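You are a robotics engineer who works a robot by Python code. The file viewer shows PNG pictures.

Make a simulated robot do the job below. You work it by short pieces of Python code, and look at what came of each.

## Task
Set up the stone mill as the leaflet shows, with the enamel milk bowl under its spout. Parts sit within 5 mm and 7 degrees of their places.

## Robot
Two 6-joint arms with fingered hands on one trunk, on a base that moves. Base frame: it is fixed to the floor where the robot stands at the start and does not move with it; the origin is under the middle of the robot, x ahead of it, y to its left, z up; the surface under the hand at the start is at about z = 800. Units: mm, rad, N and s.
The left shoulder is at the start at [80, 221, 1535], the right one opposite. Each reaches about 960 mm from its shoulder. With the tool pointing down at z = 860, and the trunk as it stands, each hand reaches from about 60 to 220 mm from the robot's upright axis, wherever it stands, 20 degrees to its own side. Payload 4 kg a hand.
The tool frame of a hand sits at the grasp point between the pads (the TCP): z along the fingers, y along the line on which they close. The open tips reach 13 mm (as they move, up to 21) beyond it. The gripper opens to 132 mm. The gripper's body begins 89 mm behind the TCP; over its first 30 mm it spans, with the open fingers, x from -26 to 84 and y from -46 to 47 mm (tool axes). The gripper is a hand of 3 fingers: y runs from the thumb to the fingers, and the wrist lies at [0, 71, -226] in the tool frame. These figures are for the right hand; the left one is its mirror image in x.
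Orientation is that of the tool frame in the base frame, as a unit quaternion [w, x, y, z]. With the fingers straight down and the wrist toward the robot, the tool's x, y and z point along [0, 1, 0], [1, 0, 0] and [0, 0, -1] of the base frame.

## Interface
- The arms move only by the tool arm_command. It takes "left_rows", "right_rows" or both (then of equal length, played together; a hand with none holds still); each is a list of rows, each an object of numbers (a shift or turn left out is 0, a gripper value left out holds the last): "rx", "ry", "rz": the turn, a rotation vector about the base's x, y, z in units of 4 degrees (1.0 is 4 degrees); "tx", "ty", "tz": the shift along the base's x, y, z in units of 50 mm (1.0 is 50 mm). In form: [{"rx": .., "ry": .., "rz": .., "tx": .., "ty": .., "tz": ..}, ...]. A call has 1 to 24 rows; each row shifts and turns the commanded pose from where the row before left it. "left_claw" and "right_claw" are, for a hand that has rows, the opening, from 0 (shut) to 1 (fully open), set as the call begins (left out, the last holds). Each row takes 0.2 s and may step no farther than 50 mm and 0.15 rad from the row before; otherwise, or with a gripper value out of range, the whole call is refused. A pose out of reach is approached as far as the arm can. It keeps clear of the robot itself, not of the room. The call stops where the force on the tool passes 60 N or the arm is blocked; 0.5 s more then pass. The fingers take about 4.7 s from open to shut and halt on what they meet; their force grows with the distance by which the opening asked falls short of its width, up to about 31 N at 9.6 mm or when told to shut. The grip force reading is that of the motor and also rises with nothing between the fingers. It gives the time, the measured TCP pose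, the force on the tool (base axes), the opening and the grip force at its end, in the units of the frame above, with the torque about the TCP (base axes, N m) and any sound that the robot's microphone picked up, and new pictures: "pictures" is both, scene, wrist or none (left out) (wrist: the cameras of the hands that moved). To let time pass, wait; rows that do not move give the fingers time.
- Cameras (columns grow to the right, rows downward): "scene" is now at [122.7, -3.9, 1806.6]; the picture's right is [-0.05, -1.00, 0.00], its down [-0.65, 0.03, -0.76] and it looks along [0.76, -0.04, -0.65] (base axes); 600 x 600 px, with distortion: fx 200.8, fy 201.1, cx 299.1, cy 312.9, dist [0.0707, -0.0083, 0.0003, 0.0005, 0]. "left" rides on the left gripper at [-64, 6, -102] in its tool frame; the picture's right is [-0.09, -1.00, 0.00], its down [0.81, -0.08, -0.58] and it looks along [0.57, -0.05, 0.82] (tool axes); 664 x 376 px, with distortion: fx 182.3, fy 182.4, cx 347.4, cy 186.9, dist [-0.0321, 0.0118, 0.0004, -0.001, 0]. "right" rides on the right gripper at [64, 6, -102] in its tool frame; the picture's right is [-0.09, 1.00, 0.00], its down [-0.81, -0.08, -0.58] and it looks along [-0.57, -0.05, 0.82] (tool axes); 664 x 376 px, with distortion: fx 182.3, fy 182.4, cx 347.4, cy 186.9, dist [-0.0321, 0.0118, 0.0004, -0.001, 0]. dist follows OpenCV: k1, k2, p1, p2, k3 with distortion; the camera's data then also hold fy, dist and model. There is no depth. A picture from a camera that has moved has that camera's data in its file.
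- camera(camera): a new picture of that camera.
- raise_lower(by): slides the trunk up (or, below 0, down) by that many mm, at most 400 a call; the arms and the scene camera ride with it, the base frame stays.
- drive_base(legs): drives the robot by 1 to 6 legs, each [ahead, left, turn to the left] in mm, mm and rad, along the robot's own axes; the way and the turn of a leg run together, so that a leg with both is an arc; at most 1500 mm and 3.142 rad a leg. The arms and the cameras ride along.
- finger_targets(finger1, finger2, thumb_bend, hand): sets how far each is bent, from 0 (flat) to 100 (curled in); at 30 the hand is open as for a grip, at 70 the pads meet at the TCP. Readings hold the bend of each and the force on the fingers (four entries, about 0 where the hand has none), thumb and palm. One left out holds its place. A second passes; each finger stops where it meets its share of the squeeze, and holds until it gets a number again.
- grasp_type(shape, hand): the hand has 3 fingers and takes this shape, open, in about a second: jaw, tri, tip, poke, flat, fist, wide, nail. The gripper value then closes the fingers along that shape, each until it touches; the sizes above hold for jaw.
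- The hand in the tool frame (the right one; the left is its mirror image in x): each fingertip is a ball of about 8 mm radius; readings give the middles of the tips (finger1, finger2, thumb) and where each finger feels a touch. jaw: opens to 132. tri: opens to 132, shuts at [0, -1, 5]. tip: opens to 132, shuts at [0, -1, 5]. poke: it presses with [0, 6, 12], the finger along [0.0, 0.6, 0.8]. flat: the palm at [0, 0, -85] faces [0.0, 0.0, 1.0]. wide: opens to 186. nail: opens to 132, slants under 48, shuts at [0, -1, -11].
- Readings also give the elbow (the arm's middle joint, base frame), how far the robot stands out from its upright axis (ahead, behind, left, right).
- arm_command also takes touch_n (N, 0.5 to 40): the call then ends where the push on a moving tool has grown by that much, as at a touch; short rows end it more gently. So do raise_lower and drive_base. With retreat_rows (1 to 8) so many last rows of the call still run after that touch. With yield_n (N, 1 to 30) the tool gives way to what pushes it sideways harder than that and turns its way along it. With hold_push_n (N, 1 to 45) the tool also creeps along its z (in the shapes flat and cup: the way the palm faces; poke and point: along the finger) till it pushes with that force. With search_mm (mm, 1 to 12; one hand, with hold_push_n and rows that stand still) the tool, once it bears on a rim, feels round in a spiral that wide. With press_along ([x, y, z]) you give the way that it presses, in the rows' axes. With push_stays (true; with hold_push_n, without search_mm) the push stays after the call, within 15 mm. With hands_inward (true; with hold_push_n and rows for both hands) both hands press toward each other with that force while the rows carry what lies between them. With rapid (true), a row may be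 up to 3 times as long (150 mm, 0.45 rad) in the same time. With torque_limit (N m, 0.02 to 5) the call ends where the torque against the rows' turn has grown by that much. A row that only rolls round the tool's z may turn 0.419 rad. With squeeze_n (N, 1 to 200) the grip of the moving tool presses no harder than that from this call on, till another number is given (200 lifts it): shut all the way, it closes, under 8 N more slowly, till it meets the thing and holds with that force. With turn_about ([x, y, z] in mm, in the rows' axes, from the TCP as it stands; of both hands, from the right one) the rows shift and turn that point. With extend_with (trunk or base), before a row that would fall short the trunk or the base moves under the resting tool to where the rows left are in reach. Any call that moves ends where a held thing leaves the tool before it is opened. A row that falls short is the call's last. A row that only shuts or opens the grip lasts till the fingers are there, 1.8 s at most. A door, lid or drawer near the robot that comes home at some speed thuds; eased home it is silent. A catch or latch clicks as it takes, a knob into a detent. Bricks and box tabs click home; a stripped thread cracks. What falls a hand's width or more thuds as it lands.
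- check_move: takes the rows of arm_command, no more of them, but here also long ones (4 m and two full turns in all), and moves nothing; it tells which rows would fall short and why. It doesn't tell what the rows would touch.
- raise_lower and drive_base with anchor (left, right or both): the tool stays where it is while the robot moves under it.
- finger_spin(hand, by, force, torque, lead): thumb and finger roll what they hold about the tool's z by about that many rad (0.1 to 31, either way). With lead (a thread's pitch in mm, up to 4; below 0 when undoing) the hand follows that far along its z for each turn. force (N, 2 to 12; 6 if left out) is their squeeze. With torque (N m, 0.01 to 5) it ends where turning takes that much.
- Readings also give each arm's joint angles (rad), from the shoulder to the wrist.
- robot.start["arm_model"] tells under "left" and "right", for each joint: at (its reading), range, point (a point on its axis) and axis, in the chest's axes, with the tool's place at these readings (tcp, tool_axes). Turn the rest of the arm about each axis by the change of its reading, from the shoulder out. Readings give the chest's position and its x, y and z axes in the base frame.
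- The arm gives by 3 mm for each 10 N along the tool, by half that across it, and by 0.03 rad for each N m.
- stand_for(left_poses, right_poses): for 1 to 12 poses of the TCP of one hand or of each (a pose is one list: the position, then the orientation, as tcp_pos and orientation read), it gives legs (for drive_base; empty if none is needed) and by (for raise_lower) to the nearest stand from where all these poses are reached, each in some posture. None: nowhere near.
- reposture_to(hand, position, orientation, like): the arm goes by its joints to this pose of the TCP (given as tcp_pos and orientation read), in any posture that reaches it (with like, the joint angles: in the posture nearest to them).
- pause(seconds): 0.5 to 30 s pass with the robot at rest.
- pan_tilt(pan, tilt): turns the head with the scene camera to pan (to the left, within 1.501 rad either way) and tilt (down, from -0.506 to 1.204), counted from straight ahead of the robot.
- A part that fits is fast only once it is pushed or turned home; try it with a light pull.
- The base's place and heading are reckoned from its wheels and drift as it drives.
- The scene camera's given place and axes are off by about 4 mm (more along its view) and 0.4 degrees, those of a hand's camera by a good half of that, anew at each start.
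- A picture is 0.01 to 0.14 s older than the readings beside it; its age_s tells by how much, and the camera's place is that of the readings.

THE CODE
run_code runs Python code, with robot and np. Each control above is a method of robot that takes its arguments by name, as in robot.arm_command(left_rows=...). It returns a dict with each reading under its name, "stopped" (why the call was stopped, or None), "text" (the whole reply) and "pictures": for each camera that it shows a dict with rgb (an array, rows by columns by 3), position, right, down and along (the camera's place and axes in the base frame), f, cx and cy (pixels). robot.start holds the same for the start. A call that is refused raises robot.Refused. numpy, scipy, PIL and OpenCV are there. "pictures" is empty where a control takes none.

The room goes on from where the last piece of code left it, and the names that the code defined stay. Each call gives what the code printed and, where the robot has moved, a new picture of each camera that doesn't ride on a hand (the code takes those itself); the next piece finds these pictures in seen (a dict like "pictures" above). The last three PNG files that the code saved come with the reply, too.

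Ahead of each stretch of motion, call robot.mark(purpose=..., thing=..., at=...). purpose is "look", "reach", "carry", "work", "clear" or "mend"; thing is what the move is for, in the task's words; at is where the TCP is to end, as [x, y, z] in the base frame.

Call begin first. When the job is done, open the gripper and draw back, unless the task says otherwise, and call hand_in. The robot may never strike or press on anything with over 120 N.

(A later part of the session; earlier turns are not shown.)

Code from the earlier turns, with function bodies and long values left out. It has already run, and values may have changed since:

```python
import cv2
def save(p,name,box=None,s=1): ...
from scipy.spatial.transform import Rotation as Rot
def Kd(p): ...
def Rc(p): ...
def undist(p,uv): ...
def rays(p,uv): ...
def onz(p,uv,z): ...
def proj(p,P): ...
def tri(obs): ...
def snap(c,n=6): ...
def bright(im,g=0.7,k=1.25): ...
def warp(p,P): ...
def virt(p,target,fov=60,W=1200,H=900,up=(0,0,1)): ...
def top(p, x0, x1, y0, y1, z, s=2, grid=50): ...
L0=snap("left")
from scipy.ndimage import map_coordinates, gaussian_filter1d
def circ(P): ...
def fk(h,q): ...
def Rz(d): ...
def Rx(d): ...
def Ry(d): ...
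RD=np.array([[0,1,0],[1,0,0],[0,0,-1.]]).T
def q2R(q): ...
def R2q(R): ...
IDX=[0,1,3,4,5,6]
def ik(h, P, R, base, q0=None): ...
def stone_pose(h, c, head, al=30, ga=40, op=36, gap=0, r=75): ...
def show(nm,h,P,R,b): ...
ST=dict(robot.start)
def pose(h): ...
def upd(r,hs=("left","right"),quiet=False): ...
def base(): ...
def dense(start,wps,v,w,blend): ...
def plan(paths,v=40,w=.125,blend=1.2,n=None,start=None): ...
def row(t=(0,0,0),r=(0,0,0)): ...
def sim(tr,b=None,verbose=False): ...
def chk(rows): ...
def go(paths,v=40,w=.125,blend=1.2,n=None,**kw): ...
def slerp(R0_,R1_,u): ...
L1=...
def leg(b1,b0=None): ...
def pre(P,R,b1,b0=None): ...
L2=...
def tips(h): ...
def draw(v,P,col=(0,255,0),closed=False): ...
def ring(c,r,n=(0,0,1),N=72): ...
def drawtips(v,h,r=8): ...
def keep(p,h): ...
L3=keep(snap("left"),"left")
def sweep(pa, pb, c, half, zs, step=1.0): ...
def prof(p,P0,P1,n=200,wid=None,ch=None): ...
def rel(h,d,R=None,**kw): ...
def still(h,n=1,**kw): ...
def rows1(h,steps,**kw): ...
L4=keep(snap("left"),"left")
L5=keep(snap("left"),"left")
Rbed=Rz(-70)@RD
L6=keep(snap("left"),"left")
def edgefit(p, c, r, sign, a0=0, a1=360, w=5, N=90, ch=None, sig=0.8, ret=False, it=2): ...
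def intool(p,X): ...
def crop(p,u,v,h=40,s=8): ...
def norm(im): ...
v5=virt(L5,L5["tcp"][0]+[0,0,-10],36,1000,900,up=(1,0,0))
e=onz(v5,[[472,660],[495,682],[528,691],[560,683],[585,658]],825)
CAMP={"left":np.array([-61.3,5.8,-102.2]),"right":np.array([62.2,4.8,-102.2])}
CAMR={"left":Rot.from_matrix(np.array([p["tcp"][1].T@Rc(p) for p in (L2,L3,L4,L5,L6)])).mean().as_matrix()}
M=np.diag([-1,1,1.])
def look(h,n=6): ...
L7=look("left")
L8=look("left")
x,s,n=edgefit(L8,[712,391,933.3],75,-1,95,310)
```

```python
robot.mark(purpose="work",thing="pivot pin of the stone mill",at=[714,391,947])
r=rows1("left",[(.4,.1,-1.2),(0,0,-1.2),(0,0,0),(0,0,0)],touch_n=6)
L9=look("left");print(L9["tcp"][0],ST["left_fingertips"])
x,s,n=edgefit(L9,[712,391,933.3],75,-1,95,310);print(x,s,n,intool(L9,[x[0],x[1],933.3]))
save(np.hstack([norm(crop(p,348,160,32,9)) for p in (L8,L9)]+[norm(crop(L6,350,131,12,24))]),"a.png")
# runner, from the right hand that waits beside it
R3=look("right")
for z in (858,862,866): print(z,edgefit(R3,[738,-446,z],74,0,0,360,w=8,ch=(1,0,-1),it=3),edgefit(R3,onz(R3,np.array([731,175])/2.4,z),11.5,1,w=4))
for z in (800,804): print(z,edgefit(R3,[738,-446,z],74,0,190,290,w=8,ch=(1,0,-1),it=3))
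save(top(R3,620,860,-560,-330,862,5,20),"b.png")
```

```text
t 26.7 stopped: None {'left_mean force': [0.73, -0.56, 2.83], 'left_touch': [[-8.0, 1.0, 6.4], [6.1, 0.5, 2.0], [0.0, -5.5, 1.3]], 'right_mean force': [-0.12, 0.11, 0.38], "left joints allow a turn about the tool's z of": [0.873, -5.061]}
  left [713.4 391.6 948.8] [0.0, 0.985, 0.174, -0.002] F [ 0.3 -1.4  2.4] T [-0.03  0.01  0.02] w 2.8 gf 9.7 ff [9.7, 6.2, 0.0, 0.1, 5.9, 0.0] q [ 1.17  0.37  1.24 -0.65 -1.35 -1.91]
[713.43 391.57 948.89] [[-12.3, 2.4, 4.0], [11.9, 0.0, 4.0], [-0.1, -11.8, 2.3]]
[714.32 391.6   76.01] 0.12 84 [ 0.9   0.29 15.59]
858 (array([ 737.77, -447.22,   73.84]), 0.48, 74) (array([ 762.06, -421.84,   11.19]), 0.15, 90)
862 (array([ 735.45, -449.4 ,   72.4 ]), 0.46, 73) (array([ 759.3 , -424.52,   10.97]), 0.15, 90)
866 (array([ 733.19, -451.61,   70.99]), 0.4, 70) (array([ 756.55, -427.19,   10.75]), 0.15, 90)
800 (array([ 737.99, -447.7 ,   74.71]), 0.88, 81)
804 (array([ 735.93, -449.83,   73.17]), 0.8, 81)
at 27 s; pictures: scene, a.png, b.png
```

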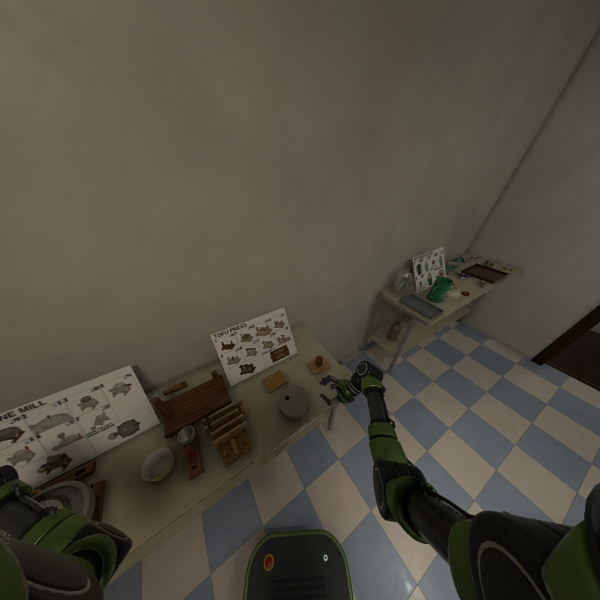

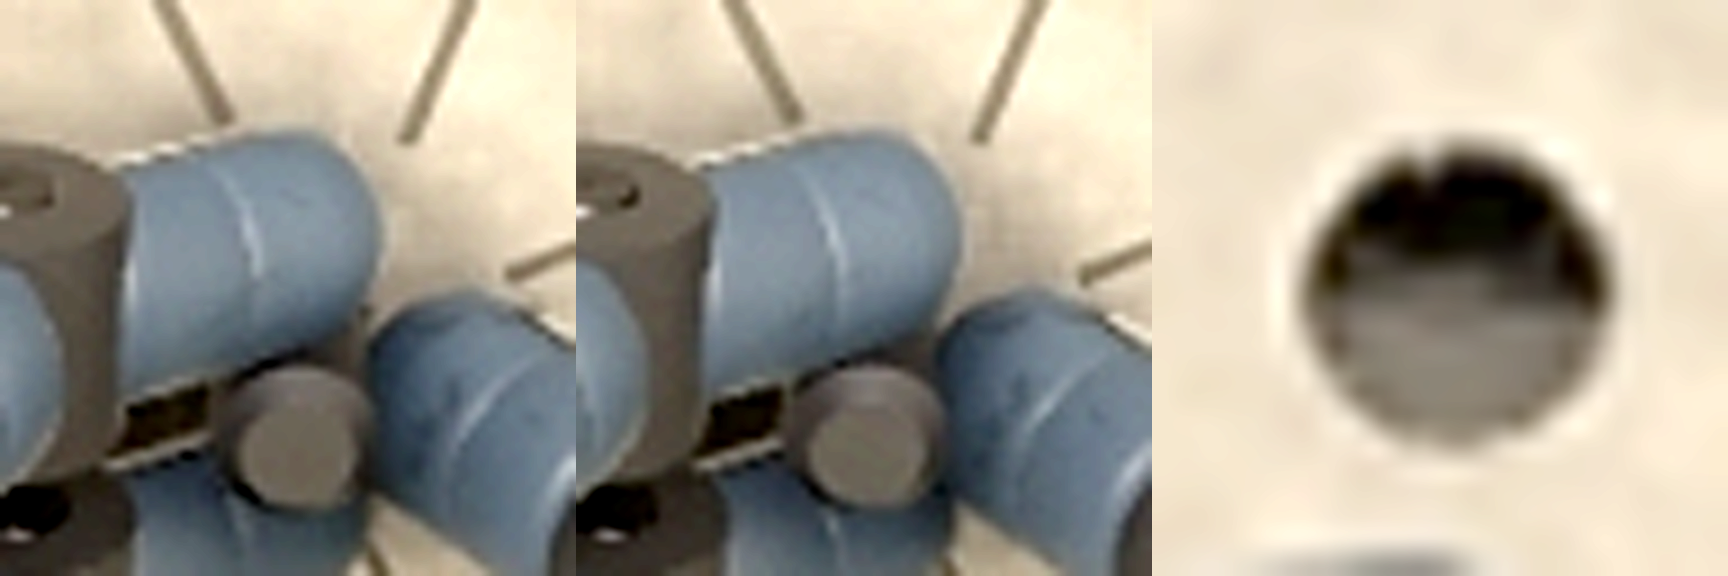

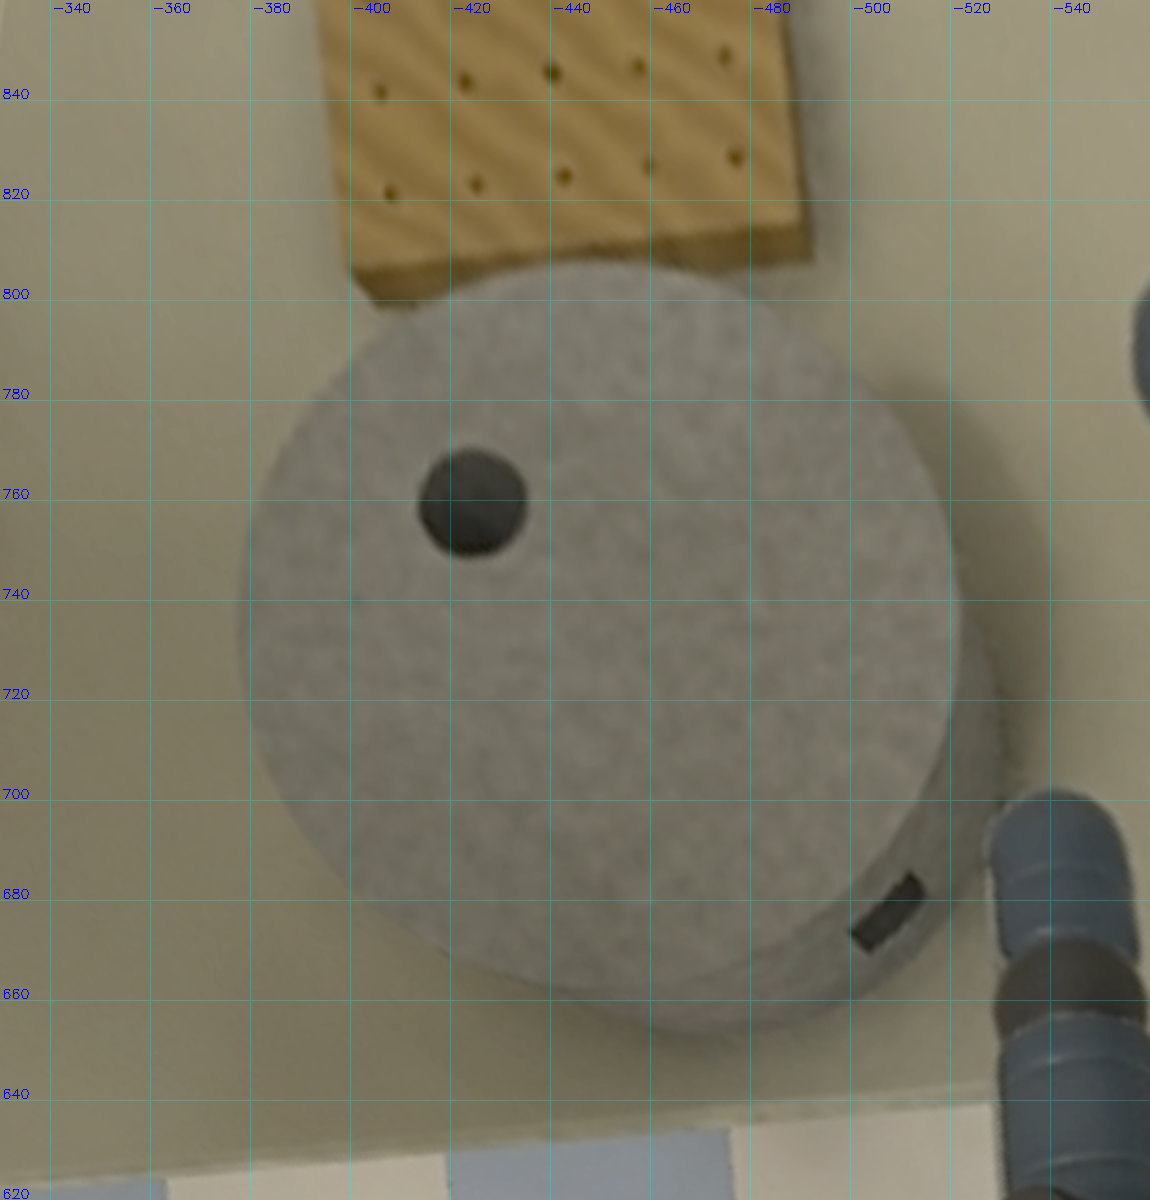

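```python
robot.mark(purpose="clear",thing="pivot pin of the stone mill",at=[714,391,972])
r=rows1("left",[(0,0,0),(0,0,1),(0,0,2),(0,0,6),(0,0,9),(0,0,6)],left_claw=34/132)
print([l for l in r["text"].split("\n") if "sound" in l or "hear" in l])
L10=look("left");print(L10["tcp"][0],ST["left_fingertips"])
x,s,n=edgefit(L10,[712,391,933.3],75,-1,95,310);print(x,s,n,intool(L10,[x[0],x[1],933.3]))
v=virt(L10,[x[0],x[1],945],24,1000,1000)
for z in (0,10,20): draw(v,ring([x[0],x[1],933.3+z],6.3 if z==0 else 4),closed=True)
save(v,"a.png")
```

```text
t 29.0 stopped: None {"left joints allow a turn about the tool's z of": [0.873, -1.222]}
  left [712.8 391.1 971.2] [0.0, 0.985, 0.173, -0.001] F [ 0.7  0.2 -0.7] T [ 0.01  0.03 -0.02] w 33.8 gf 0.0 ff [0.0, 0.0, 0.0, 0.0, 0.0, 0.1] q [ 1.17  0.36  1.32 -0.64 -1.41 -1.95]
[]
[712.86 390.9  971.04] [[-11.1, 24.8, 4.7], [11.7, 25.2, 5.1], [-0.6, -26.9, 3.3]]
[713.46 390.77  75.37] 0.09 84 [ 0.6   0.34 37.73]
at 29 s; pictures: scene, a.png
```

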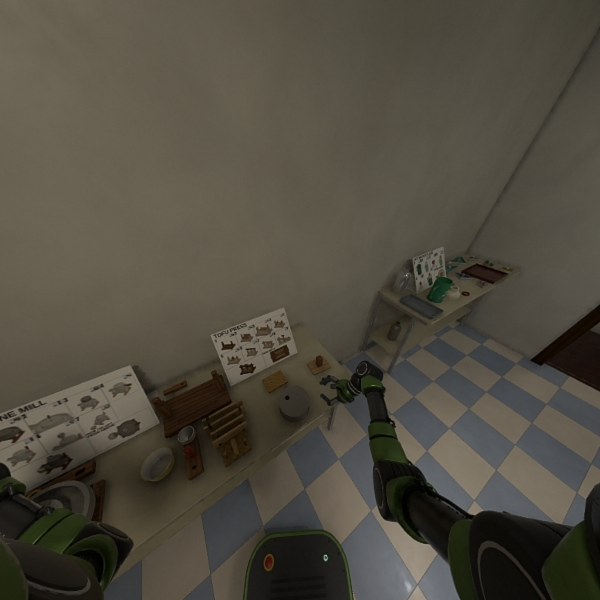

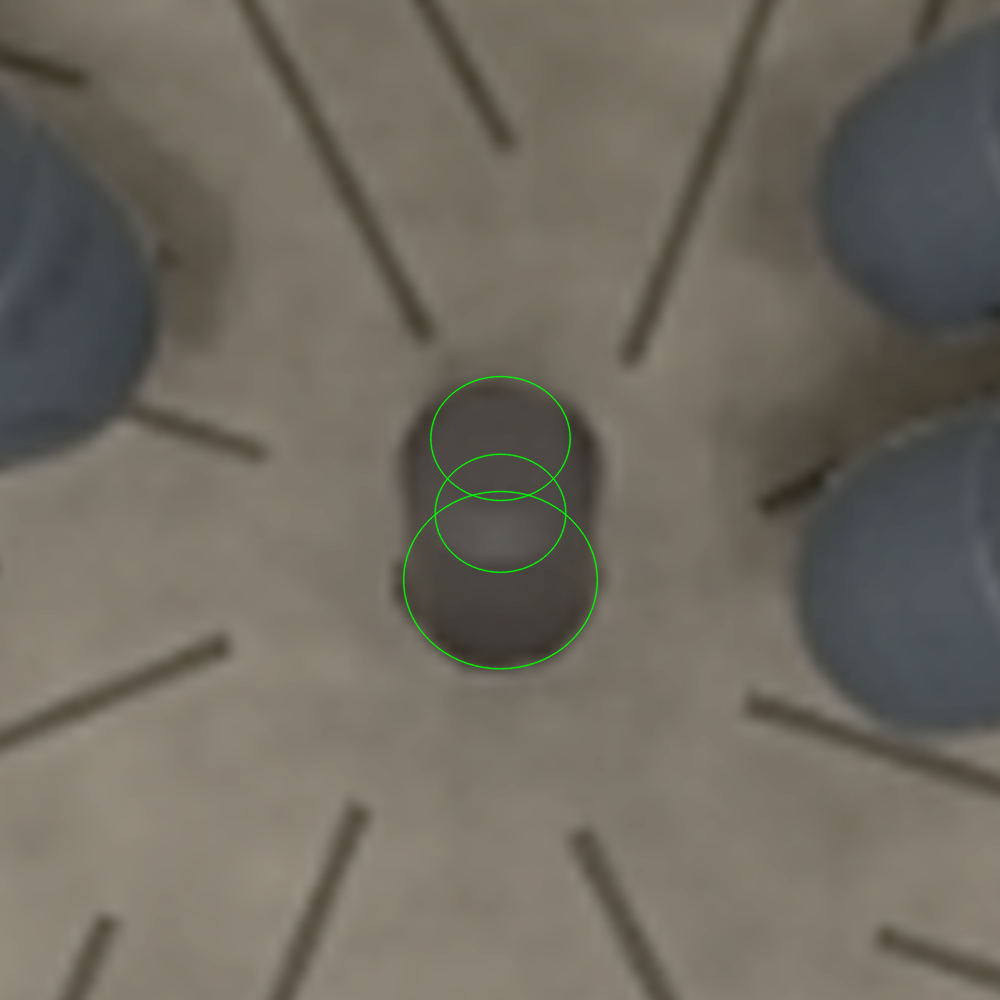

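```python
robot.mark(purpose="work",thing="pivot pin of the stone mill",at=[723,365,962])
r=rows1("left",[(3,-8,0),(4,-10,0),(3,-7.6,-1)]+[(0,0,-2.5)]*6,touch_n=14)
print([l for l in r["text"].split("\n") if not l.startswith(("left_","right_"))])
L11=look("left");print(L11["tcp"][0],ST["left_fingertips"])
x,s,n=edgefit(L11,[713,391,933.3],75,-1,150,350);print(x,s,n,intool(L11,[x[0],x[1],933.3]))
v=virt(L11,[x[0],x[1],945],24,1000,1000)
for z in (0,10,20): draw(v,ring([x[0],x[1],933.3+z],6.3 if z==0 else 4),closed=True)
save(v,"a.png")
```

```text
t 32.0 stopped: stopped in row 9 (left hand): the force on the tool changed by as much as was asked; the commanded pose now lies on the row's line, as far along as the tool got {'left_touch': [None, None, [-2.5, -28.2, 15.3]], "left joints allow a turn about the tool's z of": [0.873, -1.047], 'stopped in row 9 (left hand)': "the force on the tool changed by as much as was asked; the commanded pose now lies on the row's line, as far along as the tool got"}
  left [723.7 367.3 968.3] [-0.005, 0.985, 0.175, 0.0] F [-0.7 -2.1  3.8] T [0.14 0.11 0.03] w 33.4 gf 0.0 ff [0.0, 0.1, 0.1, 0.0, 5.2, 0.0] q [ 1.12  0.34  1.34 -0.67 -1.43 -1.9 ]
['time: 32.0', "left joints allow a turn about the tool's z of: [0.873, -1.047]", 'trunk travel left (down, up): [-788.0, 52.0]', 'robot x, y, heading: [192.2, -193.3, -0.427]', 'stands out: [635.0, 290.0, 783.0, 351.0]', 'chest position: [196.9, -193.4, 1534.5]', 'chest axes: [[0.9107, -0.413, -0.002], [0.413, 0.9107, -0.0007], [0.0021, -0.0002, 1.0]]', 'head pan, tilt: [-0.047, 0.703]', "stopped in row 9 (left hand): the force on the tool changed by as much as was asked; the commanded pose now lies on the row's line, as far along as the tool got"]
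[724.3  366.84 967.61] [[-11.1, 24.8, 4.7], [11.7, 25.2, 5.1], [0.3, -25.0, 5.4]]
[713.56 391.78  75.76] 0.12 71 [ -1.58 -26.75  34.59]
at 32 s; pictures: scene, a.png
```

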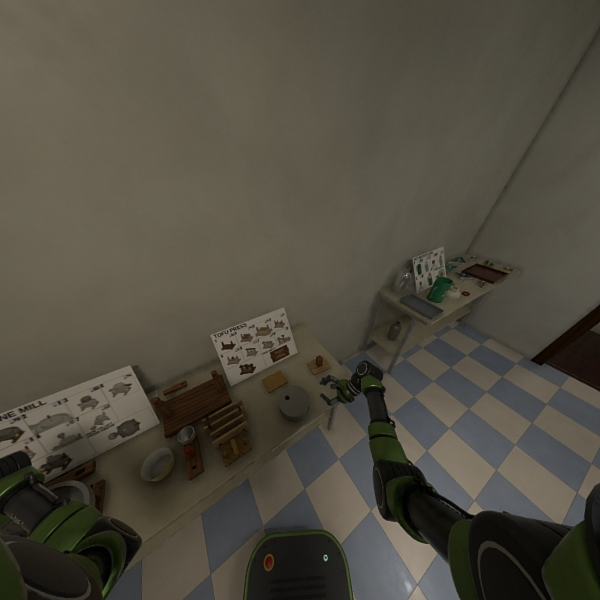

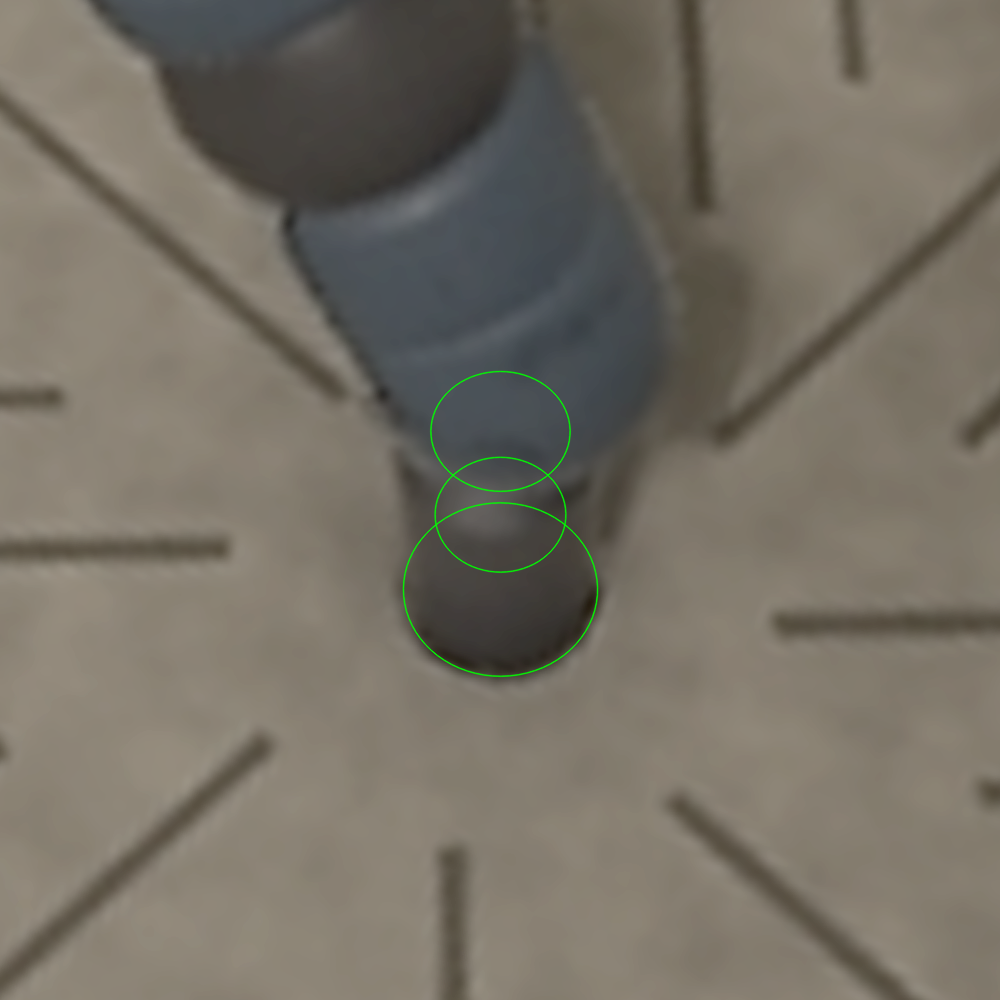

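```python
def stone_pose(h,c,head,al=35,ga=40,op=34,gap=0,r=74):
    s=1 if h=="right" else -1
    sp=op+17; de=np.degrees(np.arctan2(12,sp))
    R=Ry(-al)@Rx(s*ga)@RD@Rz(s*de)
    mid=R@np.array([6*s,-1,6.]);half=np.hypot(sp,12)/2*np.cos(np.radians(al))
    rad=np.sqrt((r+8)**2-half**2)+gap
    return np.array(c)+Rz(head)@(np.array([0,-s*rad,0])-mid),Rz(head)@R
SC=np.array([736.5,-448.3,832]);HD=-24.4
PL,RL=stone_pose("left",SC,HD,gap=10);PR,RR=stone_pose("right",SC,HD,gap=10)
PL2,_=stone_pose("left",SC+[0,0,75],HD,gap=22);PR2,_=stone_pose("right",SC+[0,0,45],HD,gap=20)
R_=pose("left")[1]
paths={"left":[([722,345,1000],Rbed),([730,40,1000],slerp(Rbed,RL,.55)),([775,-260,985],RL),(PL2,RL),(PL,RL)],"right":[(PR2,RR),(PR,RR)]}
rows,tr=plan(paths,v=44);sim({"left":tr["left"]},verbose=True);sim({"right":tr["right"]});chk(rows);print(PL,PR)
```

```text
[724. 367. 968.] [ 1.12  0.35  1.34 -0.67 -1.44 -1.91] el [ 485.   78. 1195.] wr [ 748.  299. 1198.] 0.0
[723. 357. 982.] [ 1.11  0.33  1.41 -0.66 -1.49 -1.94] el [ 482.   72. 1193.] wr [ 747.  290. 1213.] 0.0
[723. 328. 993.] [ 1.08  0.3   1.48 -0.65 -1.59 -1.93] el [ 479.   63. 1189.] wr [ 751.  270. 1225.] 0.0
[ 723.  288. 1000.] [ 1.03  0.28  1.54 -0.63 -1.72 -1.9 ] el [ 476.   52. 1185.] wr [ 757.  245. 1235.] 0.0
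[ 725.  245. 1000.] [ 0.97  0.26  1.58 -0.6  -1.84 -1.83] el [ 474.   42. 1183.] wr [ 763.  220. 1237.] 0.0
[ 726.  202. 1000.] [ 0.92  0.24  1.61 -0.55 -1.95 -1.76] el [ 471.   33. 1180.] wr [ 769.  195. 1237.] 0.0
[ 727.  158. 1000.] [ 0.88  0.21  1.62 -0.48 -2.01 -1.67] el [ 464.   23. 1176.] wr [ 770.  173. 1228.] 13.5
[ 728.  115. 1000.] [ 0.84  0.17  1.62 -0.39 -2.01 -1.57] el [ 452.   14. 1172.] wr [ 765.  152. 1211.] 38.1
[ 730.   72. 1000.] [ 0.8   0.13  1.62 -0.28 -2.01 -1.45] el [ 441.    4. 1168.] wr [ 761.  129. 1194.] 57.8
[733.  29. 999.] [ 0.74  0.1   1.62 -0.15 -2.01 -1.31] el [ 432.   -4. 1166.] wr [ 759.  102. 1180.] 71.0
[738. -14. 997.] [ 0.67  0.09  1.6  -0.03 -2.01 -1.16] el [ 428.  -10. 1165.] wr [ 762.   73. 1167.] 77.1
[745. -57. 995.] [ 0.59  0.08  1.58  0.1  -2.01 -1.  ] el [ 427.  -16. 1164.] wr [ 766.   42. 1159.] 76.6
[ 751. -100.  993.] [ 0.52  0.09  1.56  0.23 -2.01 -0.84] el [ 430.  -21. 1165.] wr [ 772.   10. 1153.] 70.3
[ 757. -143.  991.] [ 0.44  0.1   1.54  0.35 -2.01 -0.69] el [ 436.  -26. 1166.] wr [ 779.  -22. 1152.] 58.5
[ 764. -186.  989.] [ 0.37  0.13  1.51  0.46 -2.01 -0.55] el [ 445.  -32. 1168.] wr [ 788.  -52. 1153.] 41.9
[ 770. -228.  985.] [ 0.3   0.16  1.47  0.55 -2.01 -0.44] el [ 457.  -39. 1171.] wr [ 798.  -81. 1155.] 20.6
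[ 775. -266.  972.] [ 0.24  0.2   1.41  0.6  -1.99 -0.37] el [ 470.  -48. 1175.] wr [ 807. -110. 1151.] 0.0
[ 778. -301.  949.] [ 0.17  0.23  1.29  0.62 -1.87 -0.35] el [ 480.  -58. 1179.] wr [ 809. -142. 1126.] 0.0
[ 779. -330.  918.] [ 0.12  0.28  1.13  0.62 -1.75 -0.37] el [ 495.  -70. 1186.] wr [ 811. -171. 1095.] 0.0
[ 779. -349.  882.] [ 0.08  0.35  0.92  0.63 -1.61 -0.42] el [ 513.  -82. 1196.] wr [ 810. -190. 1060.] 0.0
[ 777. -357.  849.] [ 0.06  0.42  0.7   0.63 -1.48 -0.5 ] el [ 536.  -94. 1209.] wr [ 809. -198. 1027.] 0.0
[ 776. -359.  832.] [ 0.06  0.49  0.52  0.64 -1.39 -0.56] el [ 555. -103. 1223.] wr [ 808. -200. 1010.] 0.0
sim left rows 21 worst err 77.1 min margin 0.0 [ 0.06  0.49  0.52  0.64 -1.39 -0.56]
sim right rows 21 worst err 0.0 min margin 0.13 [ 0.09  0.5   0.51  0.63 -1.4  -0.58]
left hand would fall short: row 6, 7, 8, 9, 10, 11, 12, 13, 14, 15, 16 (row 6: joint 5 at its end (1 is at the shoulder); short by 12.0 mm and 0.017 rad; another posture of the arm reaches the last pose; with extend_with the robot looks for a place from which the rows are in reach)
left fingertips at the last pose, as now bent (base frame): [[792.0, -376.0, 845.0], [803.0, -362.0, 829.0], [753.0, -359.0, 814.0]]
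right fingertips at the last pose, as now bent (base frame): [[717.0, -538.0, 847.0], [714.0, -556.0, 832.0], [678.0, -522.0, 818.0]]
[ 776.18 -359.07  832.34] [ 695.5  -536.93  832.34]
at 32 s; pictures: scene
```

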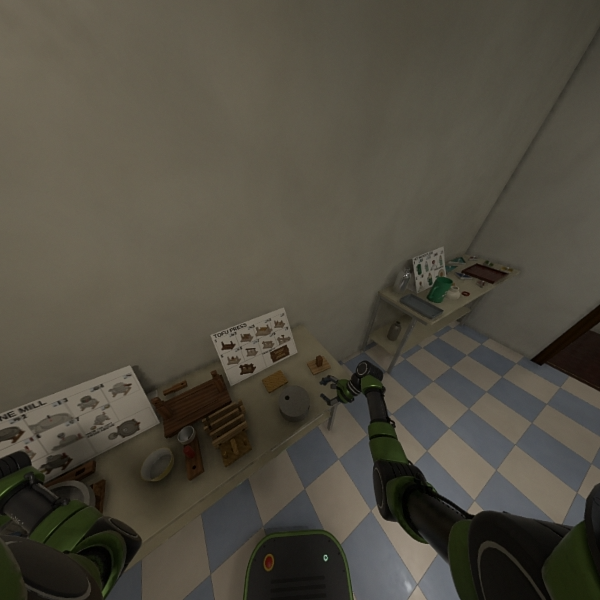

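```python
def wfk(h,q,b=None):
    b=b or base();Bm=Rz(b[2]);c=np.array([b[0],b[1],b[3]])+Bm@np.array([8.8,0,0]);p,r,_=fk(h,q);return Bm@p+c-[0,0,5],Rot.from_matrix(Bm@r).as_matrix()
qa=ik("left",[722,345,1000],Rbed,base(),ST["left_joint angles"])[0];qb=ik("left",[778,-290,950],RL,base())[0]
wp=[([722,345,1000],Rbed)]
for u,P in ((.25,[755,185,995]),(.5,[780,30,985]),(.75,[790,-130,975])): 
    Pj,Rj=wfk("left",qa+(qb-qa)*u);print(Pj);wp.append((P,Rj))
wp+=[([778,-290,950],RL),(PL2,RL),(PL,RL)]
paths["left"]=wp
rows,tr=plan(paths,v=44);sim(tr);t=robot.check_move(**rows)["text"];print(t)
if "short" not in t:
    robot.mark(purpose="reach",thing="runner stone of the stone mill",at=[float(x) for x in PL])
    upd(robot.arm_command(**rows,squeeze_n=200))
    L12=look("left");R4=look("right");S4=snap("scene")
    save(bright(L12["rgb"]),"a.png",None,2);save(bright(R4["rgb"]),"b.png",None,2)
    save(np.hstack([top(p,630,850,-560,-340,860,3.6,20) for p in (L12,R4)]),"c.png")
```

```text
[828.4  181.39 965.05]
[869.82   6.26 952.37]
[ 849.94 -155.87  949.5 ]
sim left rows 21 worst err 0.0 min margin 0.05 [ 0.06  0.49  0.52  0.64 -1.39 -0.56]
sim right rows 21 worst err 0.0 min margin 0.13 [ 0.09  0.5   0.51  0.63 -1.4  -0.58]
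every row is in reach
left fingertips at the last pose, as now bent (base frame): [[792.0, -376.0, 844.0], [803.0, -362.0, 829.0], [753.0, -359.0, 814.0]]
right fingertips at the last pose, as now bent (base frame): [[717.0, -538.0, 847.0], [714.0, -556.0, 832.0], [678.0, -522.0, 818.0]]
t 37.5 stopped: None {'left_touch': [None, None, [-4.2, -28.2, 15.3]], "left joints allow a turn about the tool's z of": [2.269, 0.0], "right joints allow a turn about the tool's z of": [0.0, -2.269]}
  left [ 774.9 -361.3  830.9] [0.402, 0.756, 0.49, -0.164] F [-0.3  1.1 -1.6] T [ 0.   -0.01 -0.03] w 34.8 gf 0.0 ff [0.0, 0.0, 0.1, 0.0, 0.4, 0.1] q [ 0.05  0.5   0.48  0.66 -1.35 -0.57]
  right [ 694.7 -537.9  830.8] [0.01, 0.759, 0.487, 0.431] F [-0.3  0.5  0.2] T [ 0.02 -0.04  0.  ] w 34.0 gf 0.0 ff [0.1, 0.0, 0.0, 0.0, 0.1, 0.1] q [ 0.09  0.52  0.45  0.64 -1.38 -0.61]
at 38 s; pictures: scene, a.png, b.png, c.png
```

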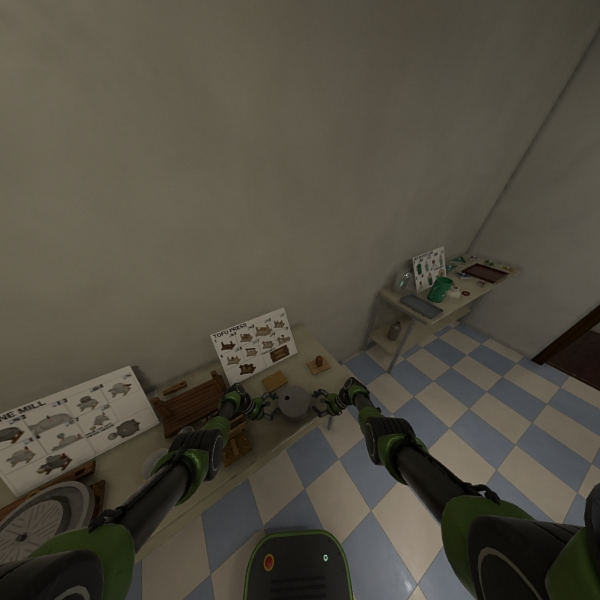

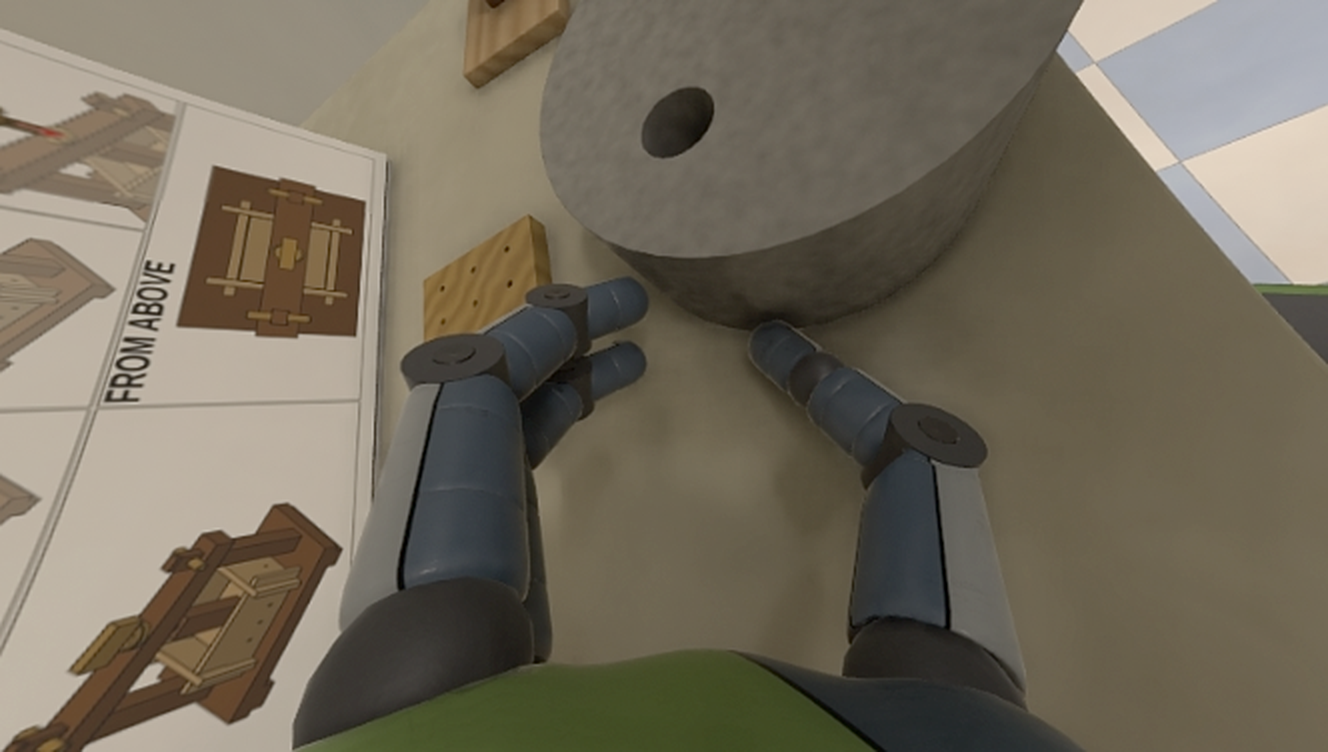

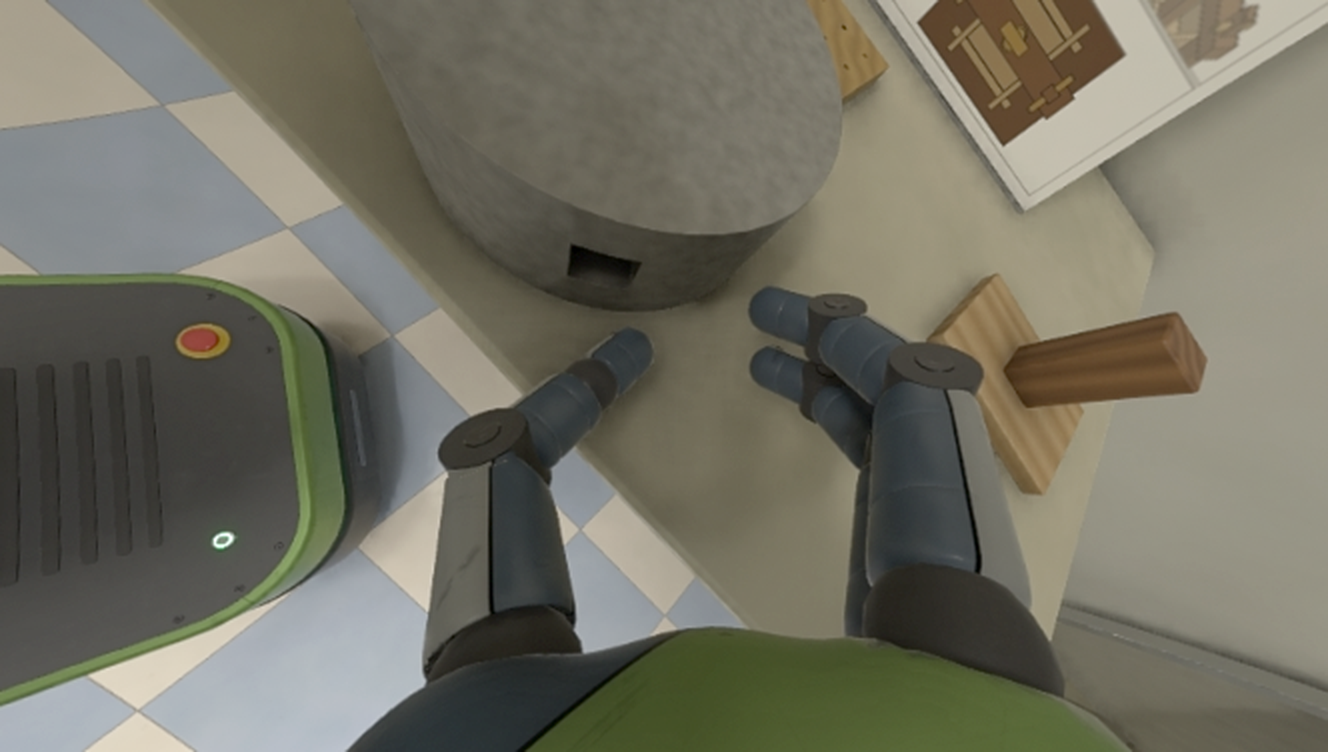

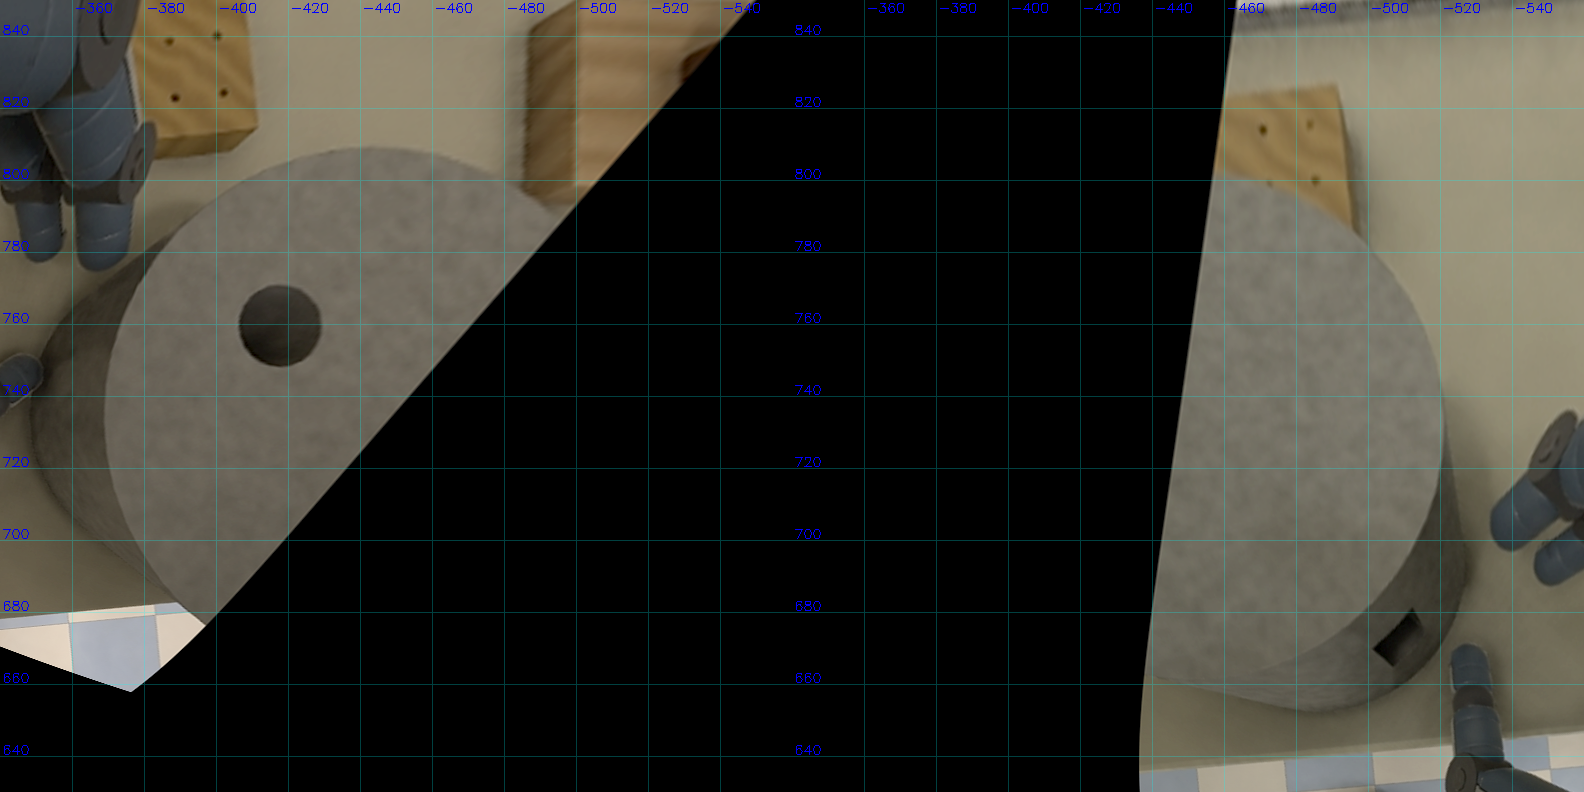

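```python
for z in (856,858,860,862):
    print(z,"L",edgefit(L12,[735,-443,z],74,0,-25,135,w=5,it=3),edgefit(L12,[759.5,-417.5,z],11.4,1,w=4)[0],"R",edgefit(R4,[732,-448.5,z],72.5,0,205,345,w=5,it=3))
for z in (796,800,804):
    print(z,"L",edgefit(L12,[735,-443,z],74,1,45,130,w=6,it=3),"R",edgefit(R4,[733,-446,z],74,1,200,275,w=6,it=3))
for h,p in (("left",L12),("right",R4)):
    P,R=p["tcp"];Pd,Rd=stone_pose(h,SC,HD);print(h,P,Rot.from_matrix(Rd@R.T).as_rotvec(degrees=True),p["tips"].ravel())
P,R=L12["tcp"];print("touch",P+R@np.array([-4.2,-28.2,15.3]))
print(edgefit(S4,[735,-445,858],74,0,0,360,w=10,ch=(1,0,-1),sig=2,it=3))
print(ST["chest position"],ST["chest axes"],ST["trunk travel left (down, up)"])
```

```text
856 L (array([ 734.48, -450.16,   78.7 ]), 0.15, 86) [ 760.83 -422.8    12.06] R (array([ 736.63, -445.46,   74.65]), 0.16, 73)
858 L (array([ 734.54, -446.91,   76.71]), 0.14, 86) [ 760.22 -420.25   11.75] R (array([ 734.28, -447.58,   72.89]), 0.15, 72)
860 L (array([ 734.59, -443.68,   74.73]), 0.14, 86) [ 759.61 -417.7    11.45] R (array([ 731.92, -449.67,   71.15]), 0.16, 72)
862 L (array([ 734.65, -440.44,   72.75]), 0.14, 86) [ 759.   -415.15   11.15] R (array([ 729.54, -451.85,   69.35]), 0.16, 71)
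796 L (array([ 731.95, -454.77,   84.35]), 0.44, 76) R (array([ 748.95, -434.63,   89.97]), 0.61, 75)
800 L (array([ 732.35, -450.16,   81.16]), 0.46, 77) R (array([ 744.17, -438.55,   85.49]), 0.57, 77)
804 L (array([ 732.42, -446.7 ,   79.06]), 0.38, 73) R (array([ 738.6 , -443.54,   79.75]), 0.41, 72)
left [ 774.94 -361.73  829.57] [ 0.23  0.49 -0.44] [ 792.12 -376.97  844.83  803.13 -363.46  830.11  753.   -360.11  815.38]
right [ 694.87 -537.65  830.51] [-0.13 -0.14  0.05] [ 718.03 -539.58  845.81  713.95 -557.18  830.    678.61 -521.56  816.36]
touch [ 750.59 -370.51  810.15]
(array([ 734.4 , -437.61,   74.94]), 0.38, 65)
[198.0, -194.3, 1534.3] [[0.9108, -0.4129, -0.003], [0.4129, 0.9108, 0.0], [0.0027, -0.0013, 1.0]] [-788.0, 52.0]
at 38 s; pictures: none, as the robot has not moved
```

```python
CAMP["right"]=np.array([64.3,4.8,-105.7])
fw=Rz(HD)@np.array([1,0,0.]);lf=Rz(HD)@np.array([0,1,0.]);tg={}
for h,p,yaw,d in (("left",L12,-5.5,-2.9*fw+.3*lf+[0,0,4.5]),("right",R4,4.5,-1.8*fw+8.7*lf+[0,0,3.6])):
    P,R=p["tcp"];th=p["tips"][2];Pn=th+Rz(yaw)@(P-th)+d;tg[h]=(Pn-P,yaw)
    for dz,cz in ((0,0),(165,0),(165,50)): show("lift",h,Pn+[0,0,dz],Rz(yaw)@R,list(np.array(base())+[0,0,0,cz]))
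robot.mark(purpose="reach",thing="runner stone of the stone mill",at=[771,-362,834])
upd(robot.arm_command(**{h+"_rows":[row(tg[h][0]*k,(0,0,tg[h][1]*k)) for k in (.35,.4,.25)] for h in tg}))
r=upd(robot.arm_command(left_rows=[row()]*8,right_rows=[row()]*8,hold_push_n=40,hands_inward=True));print(r["text"])
```

```text
lift      left   err   0.0 marg 0.36 [ 0.05  0.56  0.39  0.62 -1.38 -0.65] elbow [ 576. -112. 1239.] wrist [ 816. -206. 1011.]
lift      left   err   0.0 marg 0.07 [ 0.05  0.3   1.35  0.66 -1.94 -0.25] elbow [ 496.  -81. 1188.] wrist [ 816. -206. 1176.]
lift      left   err   0.0 marg 0.19 [ 0.05  0.31  1.17  0.63 -1.82 -0.35] elbow [ 502.  -83. 1240.] wrist [ 816. -206. 1176.]
lift      right  err   0.0 marg 0.33 [ 0.07  0.58  0.36  0.61 -1.38 -0.66] elbow [ 386. -542. 1243.] wrist [ 610. -663. 1012.]
lift      right  err   0.0 marg 0.05 [ 0.07  0.3   1.34  0.66 -1.96 -0.25] elbow [ 308. -500. 1189.] wrist [ 610. -663. 1177.]
lift      right  err   0.0 marg 0.17 [ 0.07  0.32  1.17  0.62 -1.83 -0.35] elbow [ 313. -503. 1241.] wrist [ 610. -663. 1177.]
t 38.7 stopped: None {"left joints allow a turn about the tool's z of": [0.0, 0.0], "right joints allow a turn about the tool's z of": [0.0, -2.269]}
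  left [ 773.9 -360.9  833.2] [0.394, 0.778, 0.453, -0.185] F [ 0.6 -0.1 -0.3] T [ 0.   -0.02  0.  ] w 34.2 gf 0.0 ff [0.0, 0.0, 0.1, 0.0, 0.0, 0.1] q [ 0.05  0.67  0.15  0.64 -1.27 -0.74]
  right [ 698.7 -527.9  835.9] [-0.005, 0.739, 0.516, 0.433] F [-0.1  0.   0.5] T [ 0.02 -0.04 -0.02] w 34.0 gf 0.0 ff [0.0, 0.1, 0.0, 0.1, 0.0, 0.0] q [ 0.07  0.64  0.24  0.62 -1.32 -0.71]
t 41.0 stopped: None {'left_mean force': [12.41, 28.62, -0.04], 'left_touch': [[-15.8, 25.0, 12.2], None, [-5.4, -21.8, 12.9]], 'right_mean force': [-16.03, -26.21, 0.16], 'right_touch': [[15.8, 25.9, 13.3], None, [5.7, -27.2, 13.3]], "left joints allow a turn about the tool's z of": [0.0, 0.0], "right joints allow a turn about the tool's z of": [0.0, -2.269]}
  left [ 772.9 -364.1  831.5] [0.392, 0.774, 0.464, -0.18] F [17.2 35.9 -0.3] T [-0.03  0.15  0.45] w 34.0 gf 1.3 ff [26.8, 0.1, 0.0, 0.1, 12.0, 0.0] q [ 0.04  0.71  0.08  0.66 -1.23 -0.73]
  right [ 699.1 -524.5  832.5] [-0.001, 0.743, 0.515, 0.427] F [-21.  -33.2  -0.1] T [-0.07  0.   -0.03] w 36.0 gf 8.2 ff [18.9, 0.1, 0.0, 0.0, 20.4, 0.0] q [ 0.06  0.59  0.33  0.62 -1.35 -0.66]
time: 41.0
left_tcp_pos: [772.9, -364.1, 831.5]
left_orientation: [0.392, 0.774, 0.464, -0.18]
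left_contact_force: [17.2, 35.9, -0.3]
left_mean force: [12.41, 28.62, -0.04]
left_torque: [-0.03, 0.15, 0.45]
left_grip_width: 34.0
left_gripper_force: 1.3
left_shape: jaw
left_bend: [60.0, 61.0, 61.0]
left_finger forces: [26.8, 0.1, 0.0, 0.1, 12.0, 0.0]
left_fingertips: [[-11.9, 25.8, 2.3], [11.8, 21.7, 4.6], [-0.2, -20.4, 1.7]]
left_touch: [[-15.8, 25.0, 12.2], -, [-5.4, -21.8, 12.9]]
left_joint angles: [0.042, 0.707, 0.0, 0.08, 0.656, -1.23, -0.735]
left_elbow: [608.1, -126.6, 1274.0]
right_tcp_pos: [699.1, -524.5, 832.5]
right_orientation: [-0.001, 0.743, 0.515, 0.427]
right_contact_force: [-21.0, -33.2, -0.1]
right_mean force: [-16.03, -26.21, 0.16]
right_torque: [-0.07, 0.0, -0.03]
right_grip_width: 36.0
right_gripper_force: 8.2
right_shape: jaw
right_bend: [59.0, 63.0, 59.0]
right_finger forces: [18.9, 0.1, 0.0, 0.0, 20.4, 0.0]
right_fingertips: [[12.0, 26.3, 4.2], [-11.7, 19.1, 3.7], [0.0, -24.9, 2.4]]
right_touch: [[15.8, 25.9, 13.3], -, [5.7, -27.2, 13.3]]
right_joint angles: [0.061, 0.593, 0.0, 0.326, 0.616, -1.346, -0.661]
right_elbow: [388.8, -541.1, 1247.1]
left joints allow a turn about the tool's z of: [0.0, 0.0]
right joints allow a turn about the tool's z of: [0.0, -2.269]
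trunk travel left (down, up): [-788.0, 52.0]
robot x, y, heading: [192.2, -193.3, -0.427]
stands out: [642.0, 290.0, 304.0, 311.0]
chest position: [198.6, -194.7, 1536.0]
chest axes: [[0.9108, -0.4129, -0.0034], [0.4129, 0.9108, -0.0002], [0.0031, -0.0012, 1.0]]
head pan, tilt: [-0.047, 0.703]
at 41 s; pictures: scene
```

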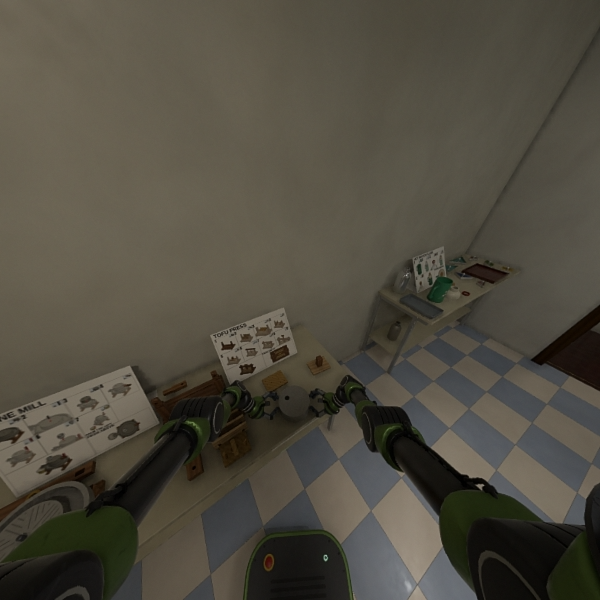

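```python
def both(steps,rots=None,push=42,**kw):
    rs=[row(s,(0,0,0) if rots is None else rots[i]) for i,s in enumerate(steps)]
    mid=(pose("left")[0]-pose("right")[0])/2
    if push: kw.update(hold_push_n=push,hands_inward=True)
    r=robot.arm_command(left_rows=rs,right_rows=rs,turn_about=[float(x) for x in mid],**kw);upd(r,quiet=True)
    print("t",r["time"],"stopped",r["stopped"],{k:v for k,v in r.items() if k not in robot.start and k!="pictures" and "allow" not in k})
    for h in ("left","right"): print(" ",h,np.array(r[h+"_tcp_pos"]),r[h+"_orientation"],"F",np.array(r[h+"_contact_force"]),"T",np.array(r[h+"_torque"]),r[h+"_finger forces"],np.array(r[h+"_joint angles"])[IDX])
    print("  sum F",np.array(r["left_contact_force"])+r["right_contact_force"],"mid",(pose("left")[0]+pose("right")[0])/2)
    return r
L13=look("left");R5=look("right")
robot.mark(purpose="carry",thing="runner stone of the stone mill",at=[750,311,964])
r=both([(0,0,2),(0,0,3),(0,0,3),(0,0,4),(0,0,4)])
L14=look("left");R6=look("right")
save(np.vstack([np.hstack([bright(L13["rgb"]),bright(R5["rgb"])]),np.hstack([bright(L14["rgb"]),bright(R6["rgb"])])]),"a.png",None,1.3)
print(ST["left_fingertips"],ST["right_fingertips"])
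```

```text
t 42.2 stopped None {'left_touch': [[-16.9, 19.1, 12.5], None, [-5.3, -27.1, 13.8]], 'left hand out of reach, approached as far as the arm can': 'row 3 (row 3: joint 3 at its end (1 is at the shoulder); short by 3.0 mm and 0.0 rad)', 'right_touch': [[16.1, 28.0, 13.4], None, [5.4, -23.7, 12.9]]}
  left [ 781.5 -367.7  837.7] [0.394, 0.78, 0.455, -0.171] F [ 16.9  38.8 -12.4] T [ 0.22 -0.14  0.05] [21.5, 0.0, 0.1, 0.1, 20.0, 0.0] [ 0.04  0.76 -0.    0.65 -1.19 -0.77]
  right [ 702.6 -524.4  838. ] [0.0, 0.748, 0.509, 0.426] F [-17.4 -39.2 -10.5] T [ 0.    0.18 -0.43] [25.3, 0.0, 0.0, 0.0, 16.3, 0.0] [ 0.06  0.5   0.52  0.61 -1.43 -0.58]
  sum F [ -0.5  -0.4 -22.9] mid [ 742.05 -446.05  837.85]
[[-12.2, 21.8, 3.4], [11.5, 23.1, 5.2], [-0.3, -24.9, 2.5]] [[11.6, 28.1, 4.1], [-12.2, 20.1, 4.0], [0.2, -23.1, 3.6]]
at 42 s; pictures: scene, a.png
```

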